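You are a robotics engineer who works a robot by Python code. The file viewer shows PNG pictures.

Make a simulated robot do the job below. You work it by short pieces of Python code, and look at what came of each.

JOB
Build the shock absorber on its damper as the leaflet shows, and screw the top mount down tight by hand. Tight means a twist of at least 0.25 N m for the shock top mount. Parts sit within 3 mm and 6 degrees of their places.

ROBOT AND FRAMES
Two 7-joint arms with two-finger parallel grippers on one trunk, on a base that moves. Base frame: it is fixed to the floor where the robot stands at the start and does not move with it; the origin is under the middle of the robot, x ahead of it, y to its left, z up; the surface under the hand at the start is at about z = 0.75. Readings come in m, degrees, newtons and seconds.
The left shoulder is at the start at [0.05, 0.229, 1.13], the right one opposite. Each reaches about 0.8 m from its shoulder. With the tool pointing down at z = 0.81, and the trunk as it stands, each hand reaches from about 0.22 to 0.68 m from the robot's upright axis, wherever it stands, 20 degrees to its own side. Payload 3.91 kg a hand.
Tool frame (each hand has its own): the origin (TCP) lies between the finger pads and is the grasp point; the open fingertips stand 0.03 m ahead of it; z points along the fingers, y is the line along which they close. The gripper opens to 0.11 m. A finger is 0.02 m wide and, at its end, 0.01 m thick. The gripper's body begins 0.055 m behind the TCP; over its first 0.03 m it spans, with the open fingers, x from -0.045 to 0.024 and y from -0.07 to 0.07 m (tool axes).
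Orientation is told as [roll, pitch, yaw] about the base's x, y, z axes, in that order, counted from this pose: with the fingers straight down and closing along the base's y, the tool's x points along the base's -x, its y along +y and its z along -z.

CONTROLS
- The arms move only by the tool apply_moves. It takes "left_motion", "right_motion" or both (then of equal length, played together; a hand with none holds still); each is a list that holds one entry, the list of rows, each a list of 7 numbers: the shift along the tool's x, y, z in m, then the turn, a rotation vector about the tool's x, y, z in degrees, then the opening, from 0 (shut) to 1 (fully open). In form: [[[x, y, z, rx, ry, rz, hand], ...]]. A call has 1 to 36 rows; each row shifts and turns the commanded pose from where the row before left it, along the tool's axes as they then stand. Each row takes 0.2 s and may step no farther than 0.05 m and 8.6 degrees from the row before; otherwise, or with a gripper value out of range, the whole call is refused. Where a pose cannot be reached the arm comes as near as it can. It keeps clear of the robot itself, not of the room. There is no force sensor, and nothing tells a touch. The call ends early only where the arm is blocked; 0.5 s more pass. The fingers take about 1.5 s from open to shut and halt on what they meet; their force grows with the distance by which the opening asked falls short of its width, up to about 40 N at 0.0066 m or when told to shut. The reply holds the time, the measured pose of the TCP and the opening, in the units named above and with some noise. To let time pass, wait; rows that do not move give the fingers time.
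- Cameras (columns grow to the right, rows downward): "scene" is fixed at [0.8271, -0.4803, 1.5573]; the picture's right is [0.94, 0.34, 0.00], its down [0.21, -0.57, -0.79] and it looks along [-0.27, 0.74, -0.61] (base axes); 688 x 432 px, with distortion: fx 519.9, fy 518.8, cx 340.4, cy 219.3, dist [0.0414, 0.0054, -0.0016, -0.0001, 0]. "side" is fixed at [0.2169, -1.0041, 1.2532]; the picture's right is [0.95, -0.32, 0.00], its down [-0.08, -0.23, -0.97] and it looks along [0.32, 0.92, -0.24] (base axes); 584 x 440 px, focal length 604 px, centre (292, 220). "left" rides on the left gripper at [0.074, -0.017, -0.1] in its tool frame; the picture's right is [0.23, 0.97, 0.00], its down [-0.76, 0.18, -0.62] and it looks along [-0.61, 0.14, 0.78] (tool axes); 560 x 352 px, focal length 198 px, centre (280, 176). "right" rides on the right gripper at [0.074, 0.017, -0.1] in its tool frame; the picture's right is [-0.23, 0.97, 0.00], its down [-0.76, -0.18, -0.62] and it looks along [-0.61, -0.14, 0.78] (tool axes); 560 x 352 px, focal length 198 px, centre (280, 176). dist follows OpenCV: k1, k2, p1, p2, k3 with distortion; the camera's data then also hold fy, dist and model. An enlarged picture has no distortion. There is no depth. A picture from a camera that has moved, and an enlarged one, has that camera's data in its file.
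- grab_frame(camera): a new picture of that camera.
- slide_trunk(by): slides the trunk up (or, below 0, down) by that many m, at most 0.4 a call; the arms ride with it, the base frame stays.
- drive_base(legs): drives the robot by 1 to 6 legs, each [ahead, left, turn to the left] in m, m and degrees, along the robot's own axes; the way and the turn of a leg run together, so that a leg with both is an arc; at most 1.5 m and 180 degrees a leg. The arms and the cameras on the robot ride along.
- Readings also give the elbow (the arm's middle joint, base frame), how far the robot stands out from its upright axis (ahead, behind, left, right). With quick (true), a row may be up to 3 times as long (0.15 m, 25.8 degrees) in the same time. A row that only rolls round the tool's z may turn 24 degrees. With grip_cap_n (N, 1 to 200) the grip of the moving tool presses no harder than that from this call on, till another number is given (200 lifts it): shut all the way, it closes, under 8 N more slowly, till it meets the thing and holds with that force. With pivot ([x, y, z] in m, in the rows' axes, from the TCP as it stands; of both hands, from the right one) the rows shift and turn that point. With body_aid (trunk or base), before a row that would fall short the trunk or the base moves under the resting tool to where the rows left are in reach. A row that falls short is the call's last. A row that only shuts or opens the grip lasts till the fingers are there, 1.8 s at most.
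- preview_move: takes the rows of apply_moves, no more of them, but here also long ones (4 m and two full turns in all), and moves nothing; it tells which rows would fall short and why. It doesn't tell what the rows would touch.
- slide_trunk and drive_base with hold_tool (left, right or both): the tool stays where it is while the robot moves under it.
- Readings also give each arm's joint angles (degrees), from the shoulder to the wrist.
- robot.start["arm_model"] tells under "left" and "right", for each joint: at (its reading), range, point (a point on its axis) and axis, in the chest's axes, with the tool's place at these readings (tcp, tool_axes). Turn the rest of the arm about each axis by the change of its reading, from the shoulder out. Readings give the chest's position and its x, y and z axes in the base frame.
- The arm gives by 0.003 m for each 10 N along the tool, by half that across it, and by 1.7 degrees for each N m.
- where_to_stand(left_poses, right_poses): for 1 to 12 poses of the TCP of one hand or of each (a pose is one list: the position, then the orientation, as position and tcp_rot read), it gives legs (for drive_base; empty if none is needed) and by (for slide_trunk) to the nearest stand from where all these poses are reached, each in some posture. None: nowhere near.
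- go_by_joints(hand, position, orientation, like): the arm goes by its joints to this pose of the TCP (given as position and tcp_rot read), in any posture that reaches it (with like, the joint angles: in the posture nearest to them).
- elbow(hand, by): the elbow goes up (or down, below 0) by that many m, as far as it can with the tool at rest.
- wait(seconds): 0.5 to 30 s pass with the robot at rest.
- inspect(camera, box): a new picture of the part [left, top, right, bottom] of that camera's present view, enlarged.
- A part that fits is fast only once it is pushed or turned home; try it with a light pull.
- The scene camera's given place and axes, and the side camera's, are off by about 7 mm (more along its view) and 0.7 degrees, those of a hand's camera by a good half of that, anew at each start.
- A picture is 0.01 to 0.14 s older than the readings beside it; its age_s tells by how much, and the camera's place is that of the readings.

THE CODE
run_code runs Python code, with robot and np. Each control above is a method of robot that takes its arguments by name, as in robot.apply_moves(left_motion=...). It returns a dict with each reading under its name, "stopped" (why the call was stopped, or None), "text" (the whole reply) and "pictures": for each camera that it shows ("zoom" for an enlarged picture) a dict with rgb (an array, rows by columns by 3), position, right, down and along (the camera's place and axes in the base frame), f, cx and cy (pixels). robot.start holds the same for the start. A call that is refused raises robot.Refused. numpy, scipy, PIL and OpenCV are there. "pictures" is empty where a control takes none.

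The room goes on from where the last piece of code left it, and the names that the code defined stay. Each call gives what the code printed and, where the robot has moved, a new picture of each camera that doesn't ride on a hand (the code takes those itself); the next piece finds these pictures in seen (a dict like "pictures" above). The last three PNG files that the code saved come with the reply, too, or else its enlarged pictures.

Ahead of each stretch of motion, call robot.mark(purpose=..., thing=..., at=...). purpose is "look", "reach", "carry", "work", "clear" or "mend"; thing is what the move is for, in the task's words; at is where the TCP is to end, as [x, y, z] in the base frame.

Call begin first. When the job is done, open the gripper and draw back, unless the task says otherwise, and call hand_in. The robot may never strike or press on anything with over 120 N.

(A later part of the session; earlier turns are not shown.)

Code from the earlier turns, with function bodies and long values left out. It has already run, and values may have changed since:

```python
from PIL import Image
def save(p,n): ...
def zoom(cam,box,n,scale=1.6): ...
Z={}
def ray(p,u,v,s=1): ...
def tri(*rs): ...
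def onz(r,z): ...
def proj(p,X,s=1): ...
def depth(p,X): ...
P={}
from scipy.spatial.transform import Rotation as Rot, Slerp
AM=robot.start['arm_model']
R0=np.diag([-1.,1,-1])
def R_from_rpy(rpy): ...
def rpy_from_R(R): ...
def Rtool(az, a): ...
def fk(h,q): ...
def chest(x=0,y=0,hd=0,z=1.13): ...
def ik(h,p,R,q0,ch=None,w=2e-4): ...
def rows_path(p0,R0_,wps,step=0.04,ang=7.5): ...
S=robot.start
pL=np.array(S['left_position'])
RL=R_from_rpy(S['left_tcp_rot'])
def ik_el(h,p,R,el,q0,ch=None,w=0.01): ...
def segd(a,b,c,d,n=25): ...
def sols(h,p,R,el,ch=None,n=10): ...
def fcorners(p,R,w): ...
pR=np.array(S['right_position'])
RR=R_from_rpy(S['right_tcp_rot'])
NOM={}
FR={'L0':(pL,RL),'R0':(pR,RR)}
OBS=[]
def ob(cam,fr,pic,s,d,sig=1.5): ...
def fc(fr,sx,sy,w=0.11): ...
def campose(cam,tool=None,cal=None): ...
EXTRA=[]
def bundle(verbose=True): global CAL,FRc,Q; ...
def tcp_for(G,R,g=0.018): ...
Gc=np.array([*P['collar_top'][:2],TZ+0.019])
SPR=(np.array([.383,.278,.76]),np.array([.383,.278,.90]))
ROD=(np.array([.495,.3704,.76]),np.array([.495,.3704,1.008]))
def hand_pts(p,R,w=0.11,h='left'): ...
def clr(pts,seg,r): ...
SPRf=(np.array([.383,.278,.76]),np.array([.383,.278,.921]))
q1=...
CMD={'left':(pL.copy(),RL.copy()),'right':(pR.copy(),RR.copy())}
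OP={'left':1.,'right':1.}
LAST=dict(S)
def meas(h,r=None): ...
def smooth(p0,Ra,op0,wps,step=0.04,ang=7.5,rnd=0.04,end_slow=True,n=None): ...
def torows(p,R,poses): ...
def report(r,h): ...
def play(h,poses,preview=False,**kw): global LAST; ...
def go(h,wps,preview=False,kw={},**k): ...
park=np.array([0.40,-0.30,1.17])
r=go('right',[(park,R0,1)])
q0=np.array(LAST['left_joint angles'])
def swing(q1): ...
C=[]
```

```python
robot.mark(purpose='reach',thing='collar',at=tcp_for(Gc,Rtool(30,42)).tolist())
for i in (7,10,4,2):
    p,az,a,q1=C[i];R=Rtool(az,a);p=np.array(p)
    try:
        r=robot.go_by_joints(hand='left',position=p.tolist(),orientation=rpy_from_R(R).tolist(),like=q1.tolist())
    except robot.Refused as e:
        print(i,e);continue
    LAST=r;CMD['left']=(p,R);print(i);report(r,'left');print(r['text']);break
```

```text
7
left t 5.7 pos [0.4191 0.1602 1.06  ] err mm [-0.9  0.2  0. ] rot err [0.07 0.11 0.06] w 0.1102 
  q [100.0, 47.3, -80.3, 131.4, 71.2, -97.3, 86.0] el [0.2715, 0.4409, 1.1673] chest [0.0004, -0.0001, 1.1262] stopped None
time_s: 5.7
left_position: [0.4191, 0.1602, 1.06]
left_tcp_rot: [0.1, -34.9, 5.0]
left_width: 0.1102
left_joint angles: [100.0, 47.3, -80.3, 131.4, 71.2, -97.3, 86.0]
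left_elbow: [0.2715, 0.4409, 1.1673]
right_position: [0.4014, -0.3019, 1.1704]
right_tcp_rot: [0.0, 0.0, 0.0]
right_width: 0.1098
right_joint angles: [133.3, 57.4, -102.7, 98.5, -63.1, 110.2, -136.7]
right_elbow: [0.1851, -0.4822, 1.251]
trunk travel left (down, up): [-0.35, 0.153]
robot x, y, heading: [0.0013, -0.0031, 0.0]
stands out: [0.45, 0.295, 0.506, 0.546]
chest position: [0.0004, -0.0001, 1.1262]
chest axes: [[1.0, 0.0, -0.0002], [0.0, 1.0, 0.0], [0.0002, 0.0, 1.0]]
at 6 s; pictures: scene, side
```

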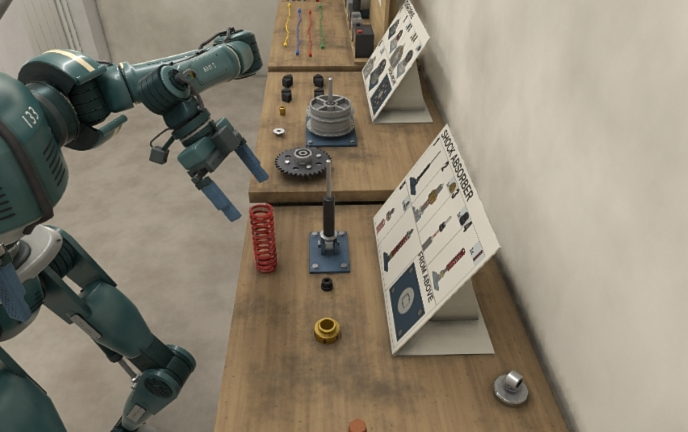

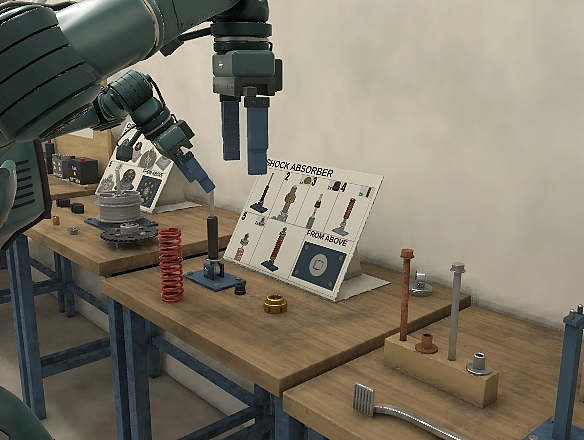

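```python
from PIL import ImageDraw
SZ={'scene':(688,432),'side':(584,440),'left':(560,352),'right':(560,352)}
F0={'scene':(519.9,340.4,219.3),'side':(604,292,220),'left':(198,280,176),'right':(198,280,176)}
def calpic(cam,pic,tool=None):
    if cam in('left','right') and tool is None: tool=meas(cam)
    c,A=campose(cam,tool);q=dict(pic);q.update(position=c,right=A[:,0],down=A[:,1],along=A[:,2]);return q
def zoom_at(cam,X,mag=6,tool=None):
    W,H=SZ[cam];f,cx,cy=F0[cam]
    p0=calpic(cam,dict(f=f,cx=cx,cy=cy),tool);u,v=proj(p0,X)
    w,h=W/mag,H/mag;l=np.clip(u-w/2,0,W-w);t=np.clip(v-h/2,0,H-h)
    p=robot.inspect(camera=cam,box=[int(round(l)),int(round(t)),int(round(l+w)),int(round(t+h))])['pictures']['zoom']
    return calpic(cam,p,tool)
def montage(items,name,half=45,s=4,cols=4):
    """items: (label,cam,X). tiles centred on the predicted point; returns tile data"""
    T_=[];n=len(items);im=Image.new('RGB',(cols*2*half*s,((n+cols-1)//cols)*2*half*s))
    for i,(lab,cam,X) in enumerate(items):
        p=zoom_at(cam,X);u,v=proj(p,X)
        t=Image.fromarray(p['rgb']).transform((2*half*s,2*half*s),Image.AFFINE,(1/s,0,u-half,0,1/s,v-half),Image.BICUBIC)
        d=ImageDraw.Draw(t);c=half*s
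        for a,b in((-30,-8),(8,30)): d.line([c+a,c,c+b,c],fill=(0,255,0));d.line([c,c+a,c,c+b],fill=(0,255,0))
        d.text((4,4),f'{i} {lab} {cam}',fill=(255,255,0))
        ox,oy=(i%cols)*2*c,(i//cols)*2*c;im.paste(t,(ox,oy))
        T_.append(dict(cam=cam,f=p['f']*s,cx=(p['cx']-u+half)*s+ox,cy=(p['cy']-v+half)*s+oy,lab=lab))
    im.save(name);return T_
FR['L1']=meas('left');FR['R1']=meas('right')
def fpt(k): return FR[k[0]][0]+FR[k[0]][1]@np.array(k[1])
it=[(k,'left',P[k]) for k in('collar_top','bump_top','bolt_fl','bolt_fr','lf_BR','lf_BL','bolt_bl','bolt_br')]
it+=[(k,c,fpt(k)) for c in('scene','side') for k in(fc('L1',-1,-1),fc('L1',1,1))]
M1=montage(it,'a.png')
r=robot.grab_frame(camera='left');Image.fromarray(r['pictures']['left']['rgb']).resize((1120,704),Image.BICUBIC).save('b.png')
```

```text
at 6 s; pictures: a.png, b.png
```

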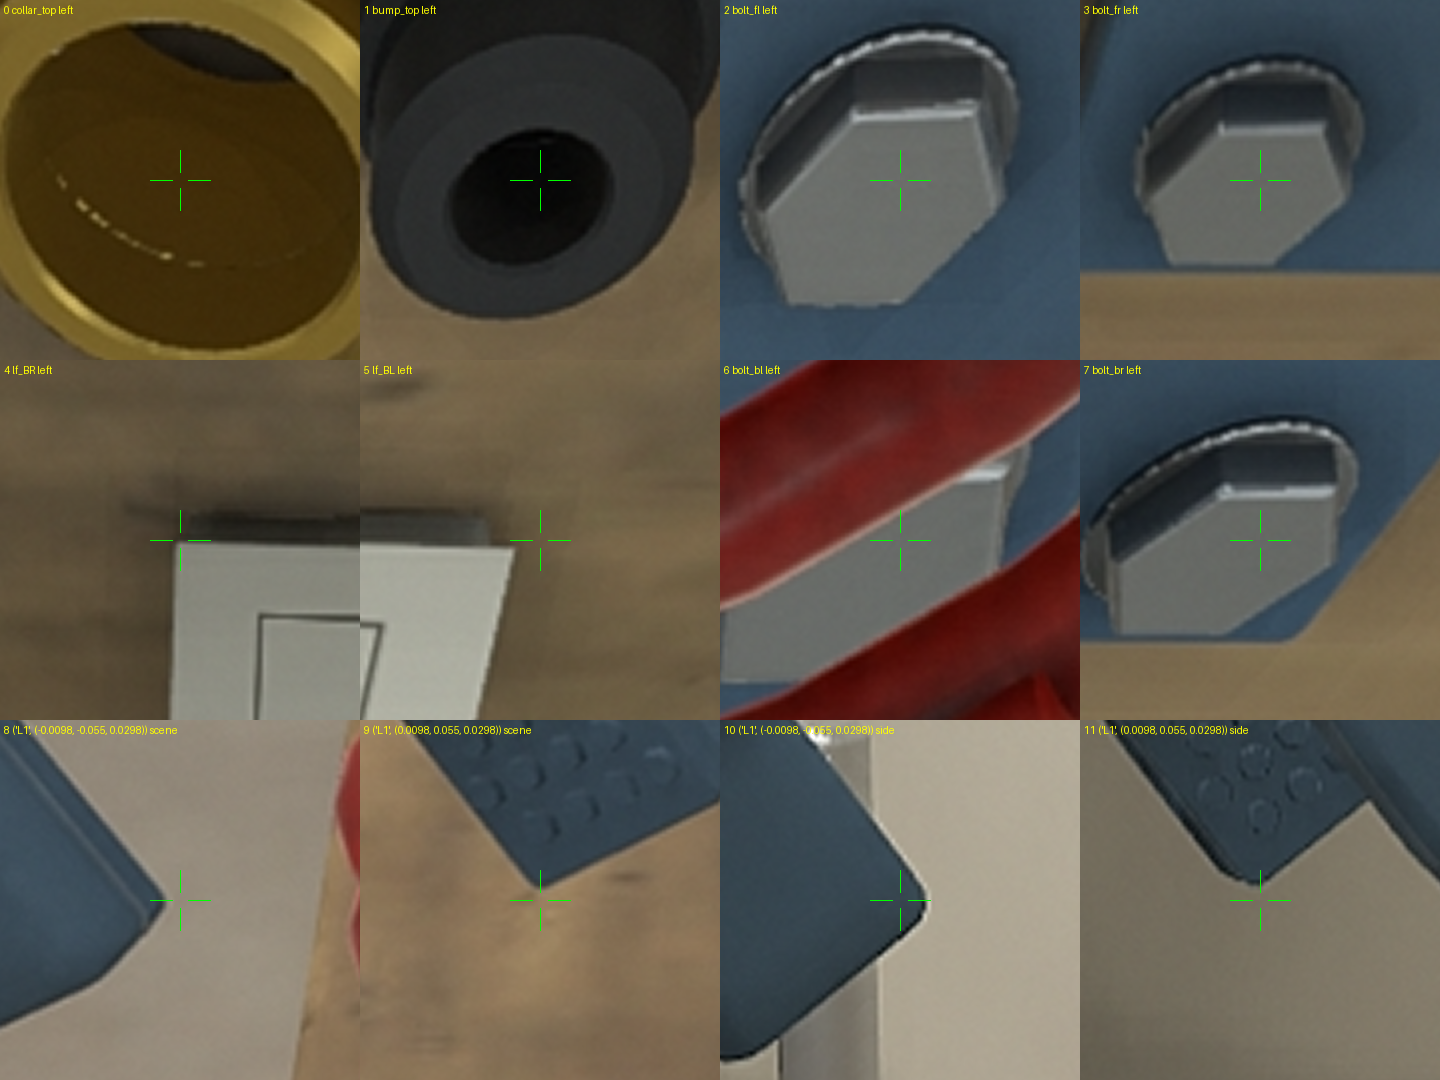

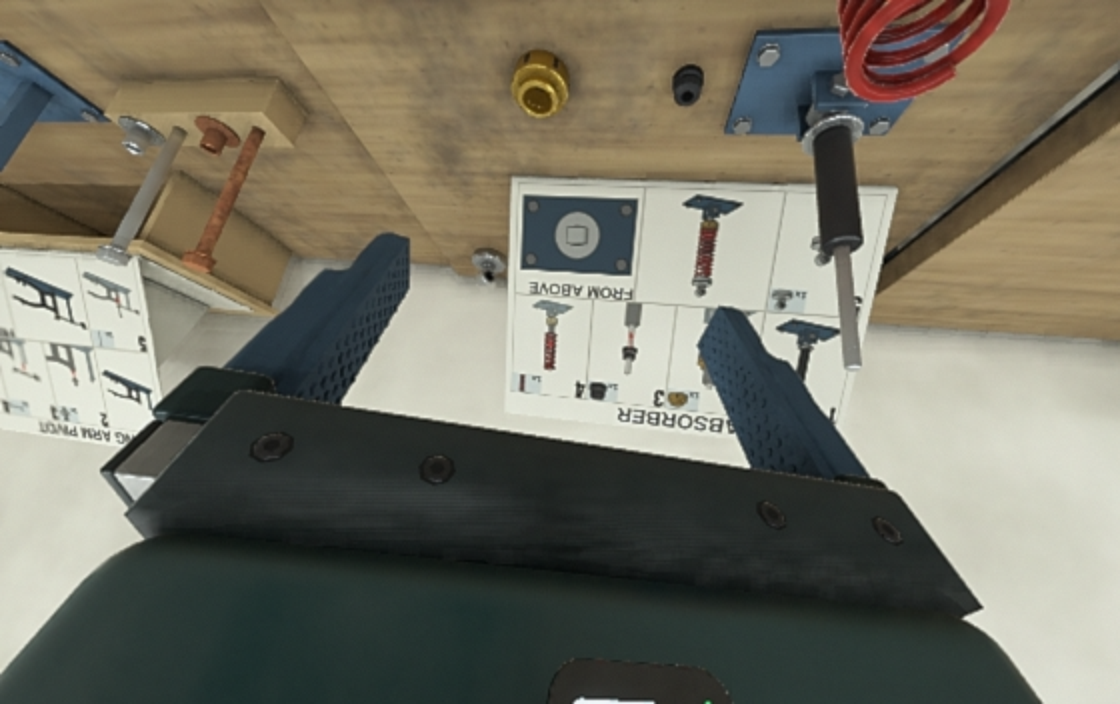

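```python
def addM(M,fr,d,sig=5):
    for i,(u,v) in d.items():
        t=M[i];OBS.append((t['cam'],fr if t['cam'] in('left','right') else None,t,1,t['lab'],u,v,sig))
addM(M1,'L1',{0:(189,187),1:(531,197),2:(883,209),3:(1247,197),4:(177,544),5:(515,549),7:(1226,563),8:(167,899),9:(540,891),11:(1258,887)})
bundle()
M2=montage([(k,c,P[k]) for c in('left','scene') for k in('rod_top','body_top','mount_eye','lf_TR')],'a.png')
Gc=np.array([*P['collar_top'][:2],P['pc1'][2]+0.019]);Rg=Rtool(30,42);pg=tcp_for(Gc,Rg)
pre=pg+np.array([-0.03,-0.017,0.06])
r=go('left',[(pre,Rg,.68),(pg,Rg,.68)],preview=True)
```

```text
rms 0.579362929250717
scene [ 5.6724  1.4798 10.9231] [ 0.2733  0.0955 -0.6974]
side [4.3419 0.8474 7.1364] [ 0.2681 -0.0003 -0.1113]
left [-3.8079 -1.1687  5.8755] [ 0.2273  0.3622 -0.3649]
right [ 4.0901 -0.4668  1.9056] [-0.2358 -0.0241  0.4161]
body_top [0.4953 0.3711 0.9178] [0.6 0.7 0.8]
bolt_bl [0.4435 0.4105 0.774 ] [0.6 0.8 1.1]
bolt_br [0.5023 0.436  0.774 ] [0.7 0.9 1.1]
bolt_fl [0.4885 0.3065 0.774 ] [0.6 0.7 1.1]
bolt_fr [0.5471 0.3314 0.774 ] [0.7 0.8 1.1]
bump_top [0.5328 0.2651 0.7821] [0.7 0.7 1. ]
collar_top [0.58   0.1472 0.7886] [0.7 0.6 1. ]
lf_BL [0.5524 0.5293 0.7657] [0.8 1.3 1.3]
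lf_BR [0.7121 0.1425 0.7658] [1.2 0.9 1.3]
lf_TL [0.6895 0.5823 1.0254] [1.4 3.6 1.3]
lf_TR [0.8495 0.1967 1.0255] [1.5 2.2 1.3]
lf_foot [0.8888 0.2141 0.7636] [1.8 2.7 2.2]
mount_disc [0.9233 0.1387 0.7757] [1.5 1.5 1.7]
mount_eye [0.9233 0.1387 0.8006] [1.5 1.5 1.7]
pc1 [0.482  0.2899 0.7612] [0.7 0.9 1.1]
pc2 [0.5635 0.3254 0.7611] [0.8 1.  1.1]
rod_top [0.4953 0.371  1.007 ] [0.6 0.7 0.6]
rustbolt [ 0.7304 -0.1264  0.957 ] [1.3 1.5 1.3]
spring_top [0.383  0.2784 0.917 ] [0.8 0.9 1.2]
sprocket [0.3226 0.6233 0.8527] [0.8 1.4 1.2]
  res right R0 rod_top [ 2.1 -0.7]
9 every row is in reach
at 6 s; pictures: scene, side, a.png
```

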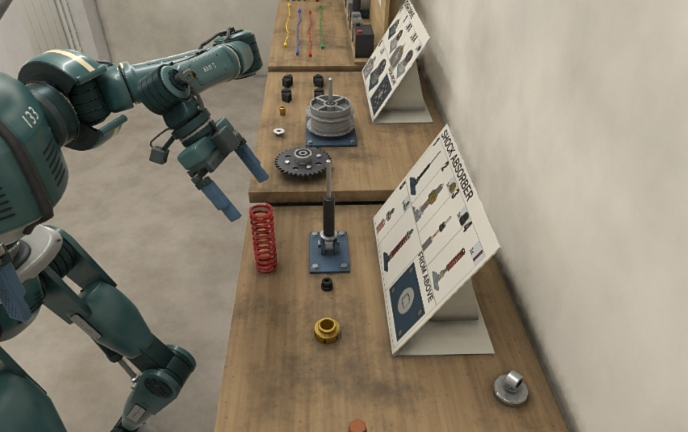

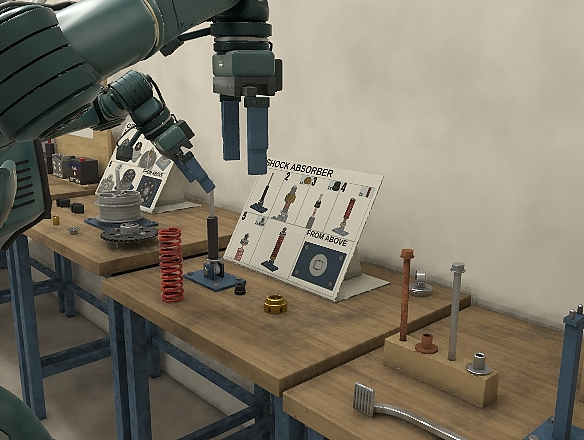

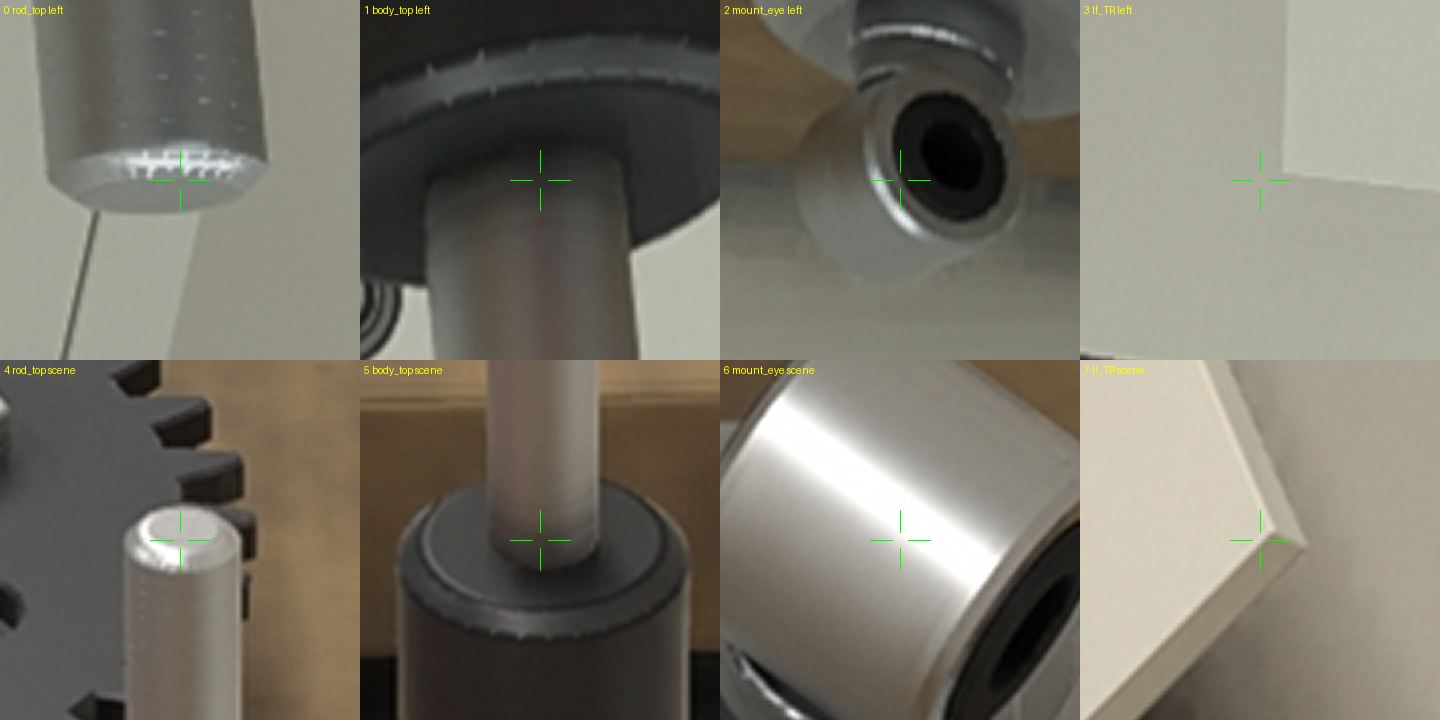

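```python
addM(M2,'L1',{0:(158,195),1:(527,178),3:(1283,172),4:(181,528),5:(543,543),7:(1270,533)},4)
addM(M2,'L1',{2:(910,172)},8)
bundle(False);print({k:P[k] for k in('rod_top','body_top','collar_top','pc1')})
Gc=np.array([*P['collar_top'][:2],P['pc1'][2]+0.019]);pg=tcp_for(Gc,Rg);pre=pg+np.array([-0.03,-0.017,0.06])
robot.mark(purpose='reach',thing='collar',at=pg.tolist())
r=go('left',[(pre,Rg,.68)])
q=r['left_joint angles'];_,_,pts=fk('left',q);pts=pts+r['chest position'];print('spring clr',segd(pts[3],pts[5],*SPR)-.025)
FR['L2']=meas('left')
it=[(k,'left',P[k]) for k in('collar_top','bump_top','bolt_fr','lf_BR')]
it+=[(k,c,fpt(k)) for c in('scene','side') for k in(fc('L2',-1,-1,r['left_width']),fc('L2',1,1,r['left_width']))]
M1=montage(it,'a.png')
def full(cam,name,s=2):
    p=robot.grab_frame(camera=cam)['pictures'][cam];im=Image.fromarray(p['rgb']);im.resize((im.width*s,im.height*s),Image.BICUBIC).save(name);return p
full('left','b.png');
```

```text
{'rod_top': array([0.4956, 0.3706, 1.0078]), 'body_top': array([0.4955, 0.3708, 0.9177]), 'collar_top': array([0.5802, 0.147 , 0.789 ]), 'pc1': array([0.4822, 0.2896, 0.7615])}
left t 8.0 pos [0.5387 0.1227 0.8507] err mm [ 0.1 -0.6 -1.9] rot err [0.23 0.13 0.1 ] w 0.075 
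  q [77.4, 22.5, -101.4, 97.1, 30.9, -93.2, 112.4] el [0.337, 0.3283, 1.0588] chest [0.0003, -0.0001, 1.1264] stopped None
spring clr 0.11471650219865745
at 8 s; pictures: scene, side, a.png, b.png
```

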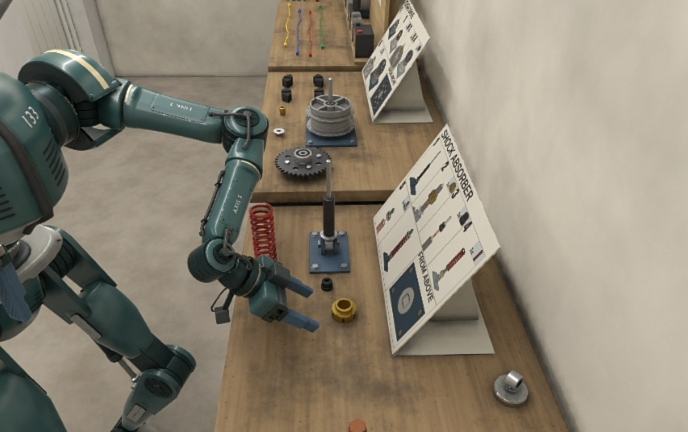

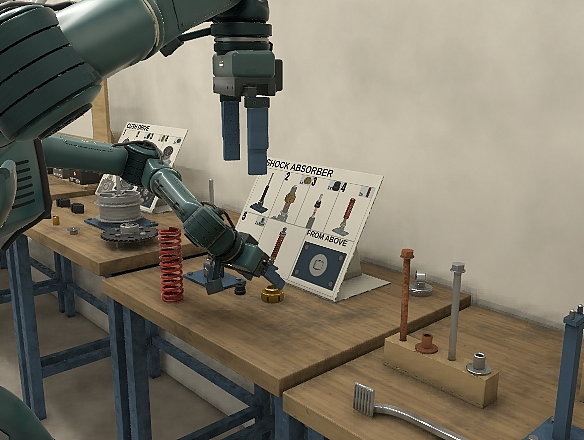

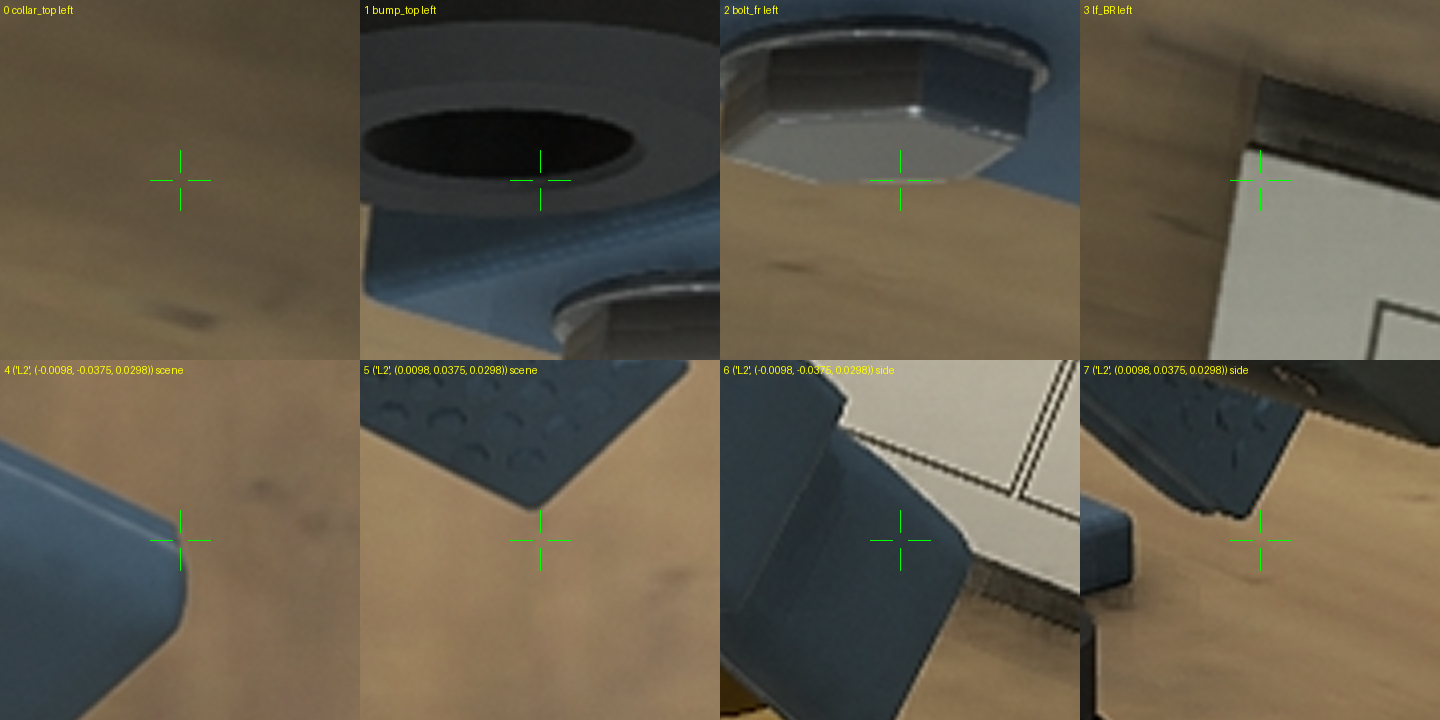

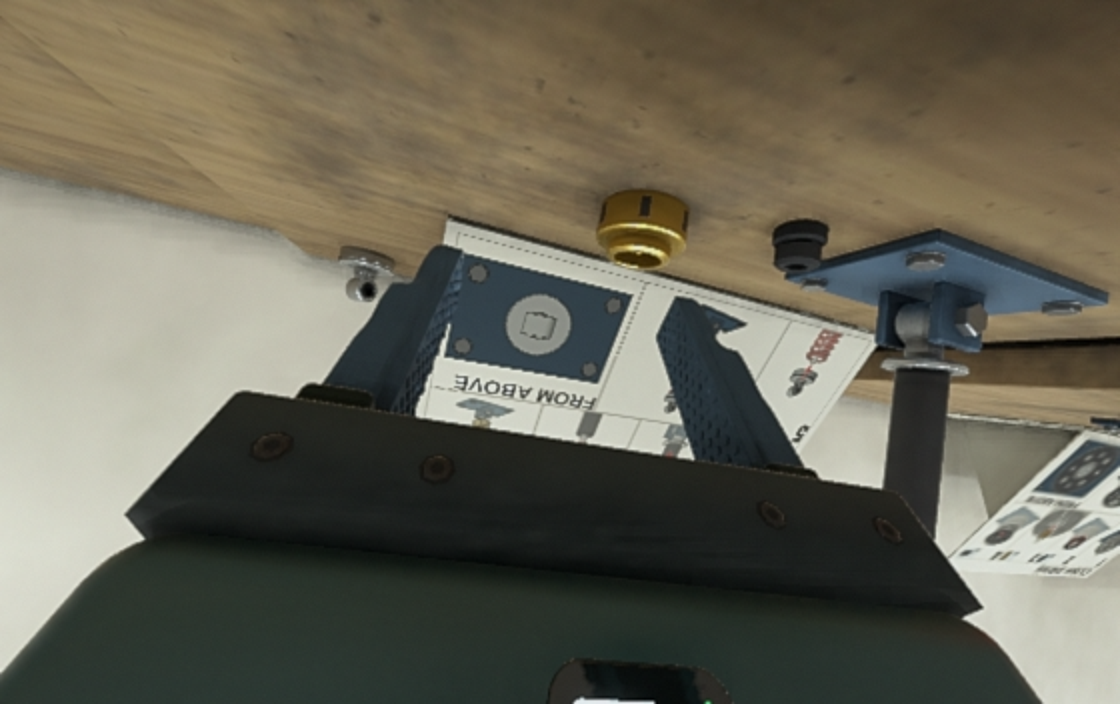

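```python
g=onz(ray(calpic('scene',dict(f=519.9,cx=340.4,cy=219.3)),343,303),0.789);print(g)
Z['c2_c']=zoom_at('scene',g);Z['c2_s']=zoom_at('side',g);Z['c2_l']=zoom_at('left',g-[0,0,.012],4)
def show(p,name,s=2,marks=[],curves=[]):
    im=Image.fromarray(p['rgb']);im=im.resize((int(im.width*s),int(im.height*s)),Image.BICUBIC);d=ImageDraw.Draw(im)
    for X in marks:
        u,v=proj(p,X,s);d.line([u-8,v,u+8,v],fill=(0,255,0));d.line([u,v-8,u,v+8],fill=(0,255,0))
    for c in curves:
        for u,v in proj(p,c,s): d.ellipse([u-.8,v-.8,u+.8,v+.8],fill=(0,255,255))
    im.save(name)
show(Z['c2_c'],'a.png',2,[g,P['bump_top']]);show(Z['c2_s'],'b.png',2,[g,P['bump_top']]);show(Z['c2_l'],'c.png',2,[g,P['bump_top']])
```

```text
[0.5893 0.2102 0.789 ]
at 8 s; pictures: a.png, b.png, c.png
```

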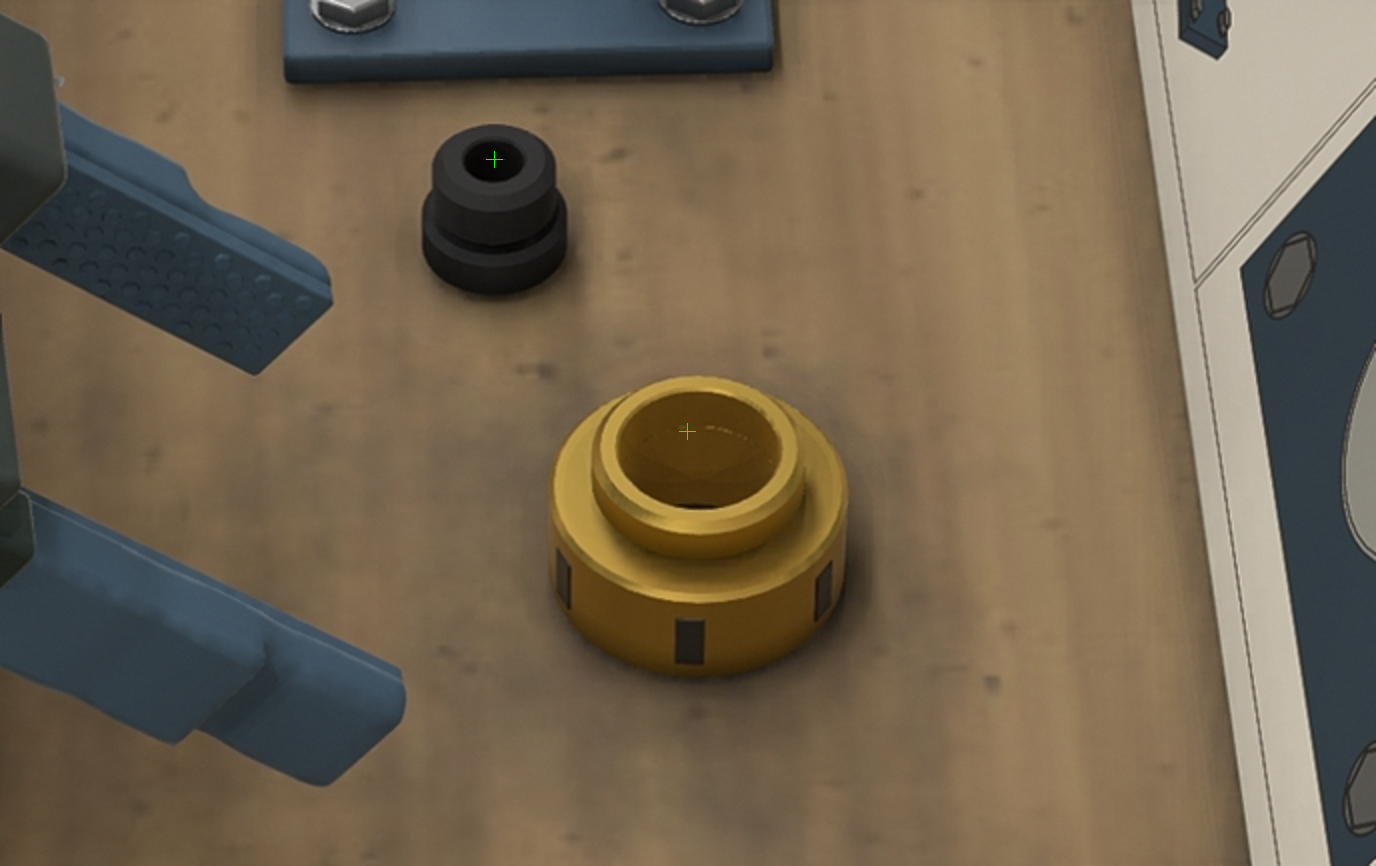

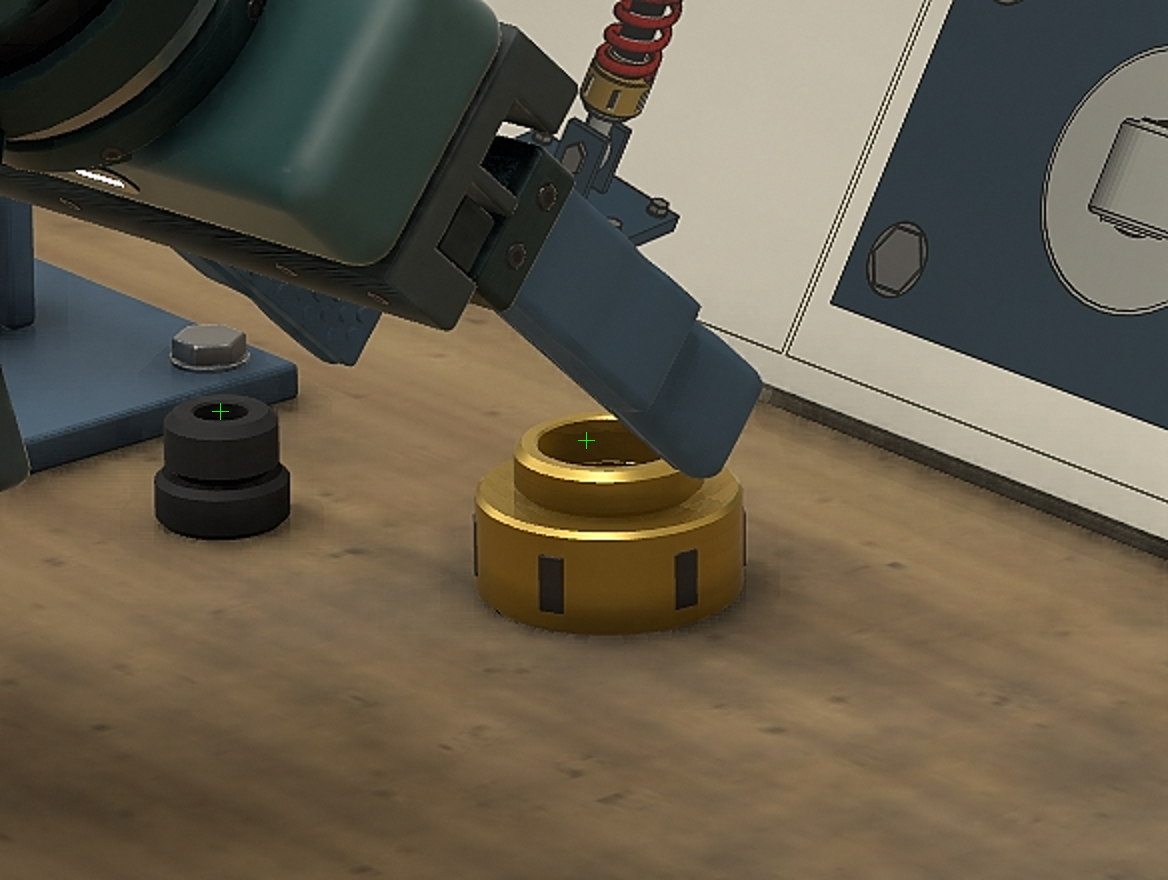

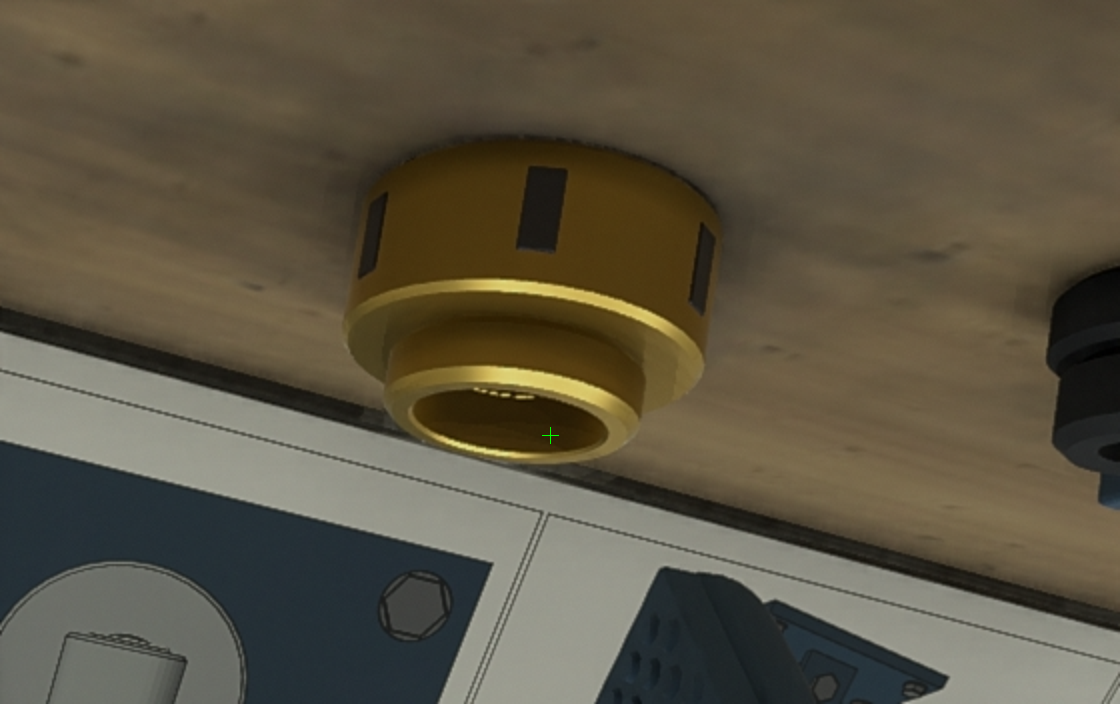

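```python
for i in range(5):
    p=robot.grab_frame(camera='left')['pictures']['left'];print(p['position'],p['along'],p['age_s'], CMD['left'][1].T@(p['position']-CMD['left'][0]))
print(robot.grab_frame(camera='left')['text'], meas('left')[1].T@(p['position']-meas('left')[0]))
print(r['pictures'].keys())
```

```text
[0.4398 0.046  0.8647] [ 0.7816  0.6196 -0.0709] 0.03 [ 0.0741 -0.0175 -0.1004]
[0.4398 0.046  0.8647] [ 0.7816  0.6196 -0.0709] 0.03 [ 0.0741 -0.0175 -0.1004]
[0.4398 0.046  0.8647] [ 0.7816  0.6196 -0.0709] 0.03 [ 0.0741 -0.0175 -0.1004]
[0.4398 0.046  0.8647] [ 0.7816  0.6196 -0.0709] 0.03 [ 0.0741 -0.0175 -0.1004]
[0.4398 0.046  0.8647] [ 0.7816  0.6196 -0.0709] 0.03 [ 0.0741 -0.0175 -0.1004]
taken [ 0.0725 -0.0167 -0.1016]
dict_keys([])
at 8 s; pictures: none, as the robot has not moved
```

```python
for h,sg in (('left',-1),('right',1)):
    a=np.radians(13)*sg;t=np.radians(38.65);rad=np.array([np.cos(a),np.sin(a),0])
    al=-np.sin(t)*rad+np.array([0,0,np.cos(t)]);rt=np.array([-np.sin(a),np.cos(a),0]);dn=np.cross(al,rt)
    NOM[h]=(0.076*rad+[0,0,-0.1],np.c_[rt,dn,al]);print(NOM[h][0],NOM[h][1].T)
def tool_from_pic(h,pic):
    A=Rot.from_matrix(np.c_[pic['right'],pic['down'],pic['along']]).as_matrix();R=A@NOM[h][1].T
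    return np.array(pic['position'])-R@NOM[h][0],R
def tool(h): return tool_from_pic(h,robot.grab_frame(camera=h)['pictures'][h])
def calpic(cam,pic,tl=None):
    if cam in('left','right') and tl is None: tl=tool(cam)
    c,A=campose(cam,tl);q=dict(pic);q.update(position=c,right=A[:,0],down=A[:,1],along=A[:,2]);return q
for h in('left','right'):
    p,R=tool(h);print(h,p,rpy_from_R(R),CMD[h][0],meas(h)[0])
FR['L0']=tool_from_pic('left',Z['l0']);FR['R0']=tool_from_pic('right',Z['r0']);FR['L2']=tool('left');FR['L1']=(np.array([.4197,.16,1.06]),Rtool(5,55))
print(FR['L0'][0],rpy_from_R(FR['L0'][1]),FR['R0'][0],rpy_from_R(FR['R0'][1]))
addM(M1,'L2',{1:(499,144),2:(868,148),3:(1246,146),5:(532,513),7:(1247,522)})
P['collar2']=np.array([.592,.207,.789])
ob('scene',None,Z['c2_c'],2,{'collar2':(698,450),'bump_top':(493,160),fc('L2',-1,1,.075):(334,300)},1.5)
ob('side',None,Z['c2_s'],2,{'collar2':(608,442),'bump_top':(221,411)},1.5)
ob('left','L2',Z['c2_l'],2,{'collar2':(510,421)},2)
EXTRA.append(lambda pt,fr,cal:[(pt['collar2'][2]-pt['collar_top'][2])/.0001])
bundle()
```

```text
[ 0.0741 -0.0171 -0.1   ] [[ 0.225   0.9744  0.    ]
 [-0.761   0.1757 -0.6246]
 [-0.6086  0.1405  0.781 ]]
[ 0.0741  0.0171 -0.1   ] [[-0.225   0.9744  0.    ]
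 [-0.761  -0.1757 -0.6246]
 [-0.6086 -0.1405  0.781 ]]
left [0.5381 0.1233 0.8527] [  0.0619 -47.9592  30.2573] [0.5386 0.1233 0.8526] [0.5387 0.1227 0.8507]
right [ 0.401  -0.3032  1.1713] [ 0.012   0.0099 -0.101 ] [ 0.4  -0.3   1.17] [ 0.4013 -0.3019  1.1704]
[0.2829 0.3472 1.216 ] [ 0.0212 -0.0222  0.1913] [0.4172 0.0016 1.1925] [-0.0601  0.0482 -0.0337]
rms 0.7126505084921789
scene [5.9388 2.2979 7.9054] [ 0.3126  0.1266 -0.6832]
side [ 5.5893 -0.2215  5.0718] [ 0.2333  0.0026 -0.0507]
left [-3.4821 -1.0724  5.1431] [ 0.2464  0.3719 -0.2616]
right [ 3.7111 -0.3538  1.889 ] [-0.1791  0.0036  0.4423]
body_top [0.4963 0.3709 0.9179] [0.4 0.5 0.5]
bolt_bl [0.4444 0.4104 0.7741] [0.5 0.6 0.6]
bolt_br [0.5034 0.4359 0.7741] [0.5 0.7 0.6]
bolt_fl [0.4894 0.3061 0.7741] [0.4 0.5 0.6]
bolt_fr [0.5481 0.331  0.7741] [0.5 0.6 0.6]
bump_top [0.5338 0.2644 0.7824] [0.4 0.5 0.5]
collar2 [0.5932 0.2067 0.789 ] [0.4 0.5 0.5]
collar_top [0.581  0.1463 0.789 ] [0.5 0.5 0.5]
lf_BL [0.5536 0.5291 0.7662] [0.7 0.9 0.7]
lf_BR [0.7132 0.1416 0.7663] [0.8 0.6 0.7]
lf_TL [0.6913 0.5845 1.0249] [1.3 3.1 0.6]
lf_TR [0.8516 0.1983 1.0249] [0.7 0.8 0.6]
lf_foot [0.8905 0.2139 0.7632] [1.4 2.6 1.9]
mount_disc [0.9251 0.1385 0.7751] [0.9 1.1 1.2]
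mount_eye [0.9251 0.1386 0.7998] [0.9 1.1 1. ]
pc1 [0.4829 0.2897 0.7613] [0.5 0.8 0.7]
pc2 [0.5645 0.3252 0.7612] [0.6 0.9 0.7]
rod_top [0.4964 0.3707 1.0082] [0.4 0.5 0.4]
rustbolt [ 0.7315 -0.1278  0.9574] [1.  1.4 1.2]
spring_top [0.3837 0.2781 0.9175] [0.8 0.9 1.1]
sprocket [0.3234 0.6241 0.8531] [0.8 1.1 0.9]
  res right R0 rod_top [ 3.1 -0.8]
at 8 s; pictures: none, as the robot has not moved
```

```python
def ik_track(h,poses,q,ch):
    c,Rc=ch;q=np.array(q,float);out=[];rg=np.array(AM[h]['range'])
    for ps in poses:
        pl=Rc.T@(ps[0]-c);Rl=Rc.T@ps[1]
        for it in range(12):
            a,b,pts=fk(h,q);e=np.r_[pl-a,Rot.from_matrix(Rl@b.T).as_rotvec()]
            J=np.zeros((6,7))
            for j in range(7):
                dq=q.copy();dq[j]+=.01;a2,b2,_=fk(h,dq);J[:,j]=np.r_[a2-a,Rot.from_matrix(b2@b.T).as_rotvec()]/.01
            d=np.linalg.pinv(J,1e-4)@e;q=np.clip(q+d*min(1,5/np.abs(d).max()),rg[:,0],rg[:,1])
            if np.linalg.norm(e)<2e-4: break
        out.append((q.copy(),np.linalg.norm(e),(Rc@fk(h,q)[2].T).T+c))
    return out
def curch(): return np.array(LAST['chest position']),Rot.from_matrix(np.array(LAST['chest axes']).T).as_matrix()
ps=smooth(np.array([.42,.16,1.06]),Rtool(5,55),1,[(pre,Rg,.68)])
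o=ik_track('left',ps,[100.0, 47.3, -80.3, 131.4, 71.2, -97.3, 86.0],curch());print(o[-1][0].round(0),o[-1][2][3])
SPR=(np.array([.3837,.278,.76]),np.array([.3837,.278,.90]));SPRf=(SPR[0],np.array([.3837,.278,.921]));ROD=(np.array([.4964,.3708,.76]),np.array([.4964,.3708,1.008]))
TZ=0.7612
Gc=np.array([*P['collar2'][:2],TZ+0.019])
for az in (30,40,50):
    R=Rtool(az,42);ps=smooth(*CMD['left'],.68,[(tcp_for(Gc,R)+[0,0,.03],R,.68),(tcp_for(Gc,R),R,.68)])
    q,e,pts=ik_track('left',ps,LAST['left_joint angles'],curch())[-1]
    print(az,q.round(0),pts[3],'spring %.3f'%(segd(pts[3],pts[5],*SPR)-.025),'rod %.3f'%segd(pts[3],pts[5],*ROD),'hand-spring %.3f'%clr(hand_pts(*ps[-1][:2],.075),SPRf,.025))
p=zoom_at('side',[.42,.2,.92],3);show(p,'a.png',2)
```

```text
[  78.   23. -102.   98.   31.  -93.  113.] [0.336  0.331  1.0599]
30 [  73.   29. -105.   87.   26.  -77.  109.] [0.3166 0.3642 1.0414] spring 0.061 rod 0.157 hand-spring 0.087
40 [  72.   25. -103.   82.   29.  -84.  114.] [0.3249 0.3412 1.0345] spring 0.068 rod 0.160 hand-spring 0.104
50 [  71.   20. -100.   75.   32.  -89.  117.] [0.3315 0.3168 1.028 ] spring 0.074 rod 0.166 hand-spring 0.121
at 8 s; pictures: a.png
```

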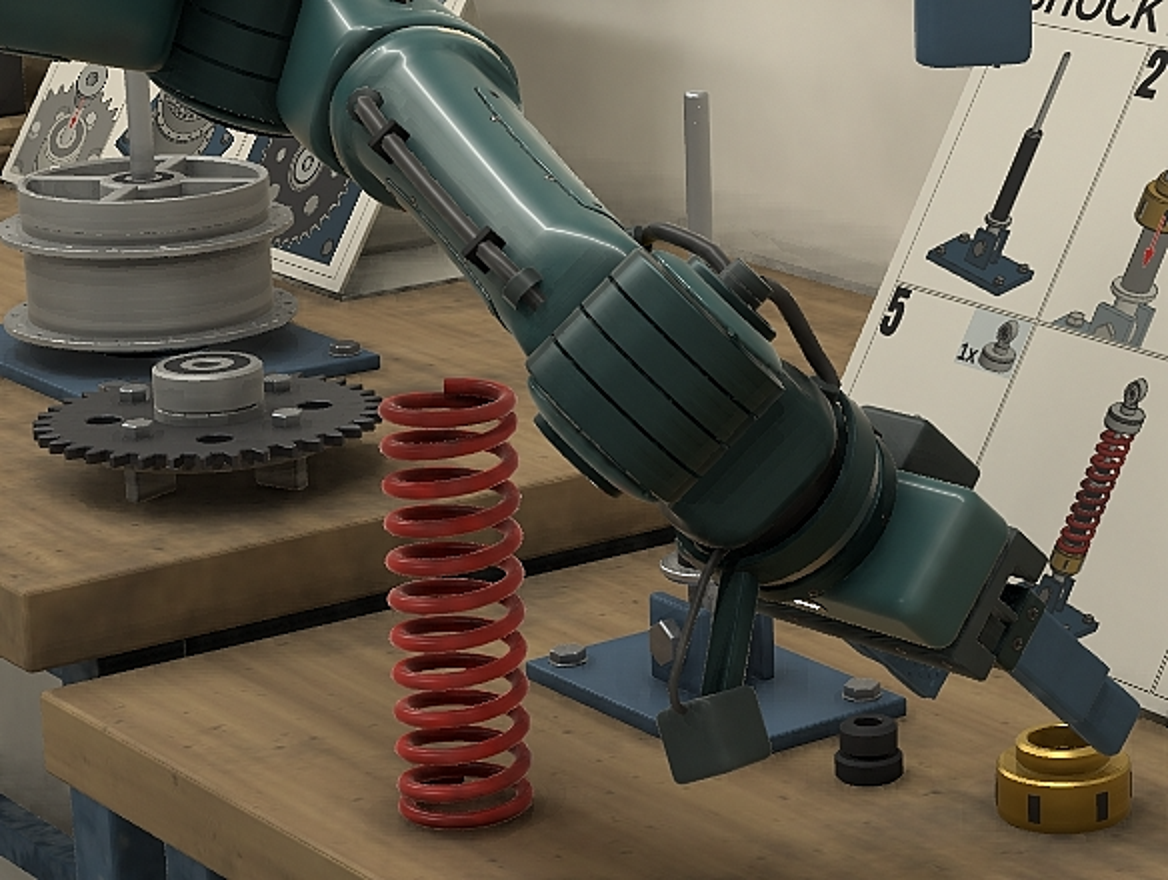

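```python
o,d=ray(p,677,782,2);print('camera low point',o+d*(0.02-o[1])/d[1])
Rg=Rtool(45,42);pg=tcp_for(Gc,Rg)
robot.mark(purpose='reach',thing='collar',at=pg.tolist())
r=go('left',[(pg+[-.012,-.012,.03],Rg,.68),(pg,Rg,.68)],step=0.025,ang=5,rnd=0.02)
tl=tool('left');print(tl[0]-pg)
show(zoom_at('scene',Gc,5),'a.png',2,[P['collar2']]);show(zoom_at('side',Gc,5),'b.png',2,[P['collar2']]);show(zoom_at('left',Gc,2.5),'c.png',2,[P['collar2']])
```

```text
camera low point [0.4144 0.02   0.8609]
left t 9.6 pos [0.5842 0.1964 0.7936] err mm [ 0.5 -0.8  1.4] rot err [ 0.07  0.21 -0.08] w 0.075 
  q [71.2, 22.3, -100.7, 77.9, 29.9, -86.8, 114.8] el [0.329, 0.331, 1.0305] chest [0.0006, 0.0003, 1.1279] stopped None
[-0.0006  0.0009  0.0008]
at 10 s; pictures: scene, side, a.png, b.png, c.png
```

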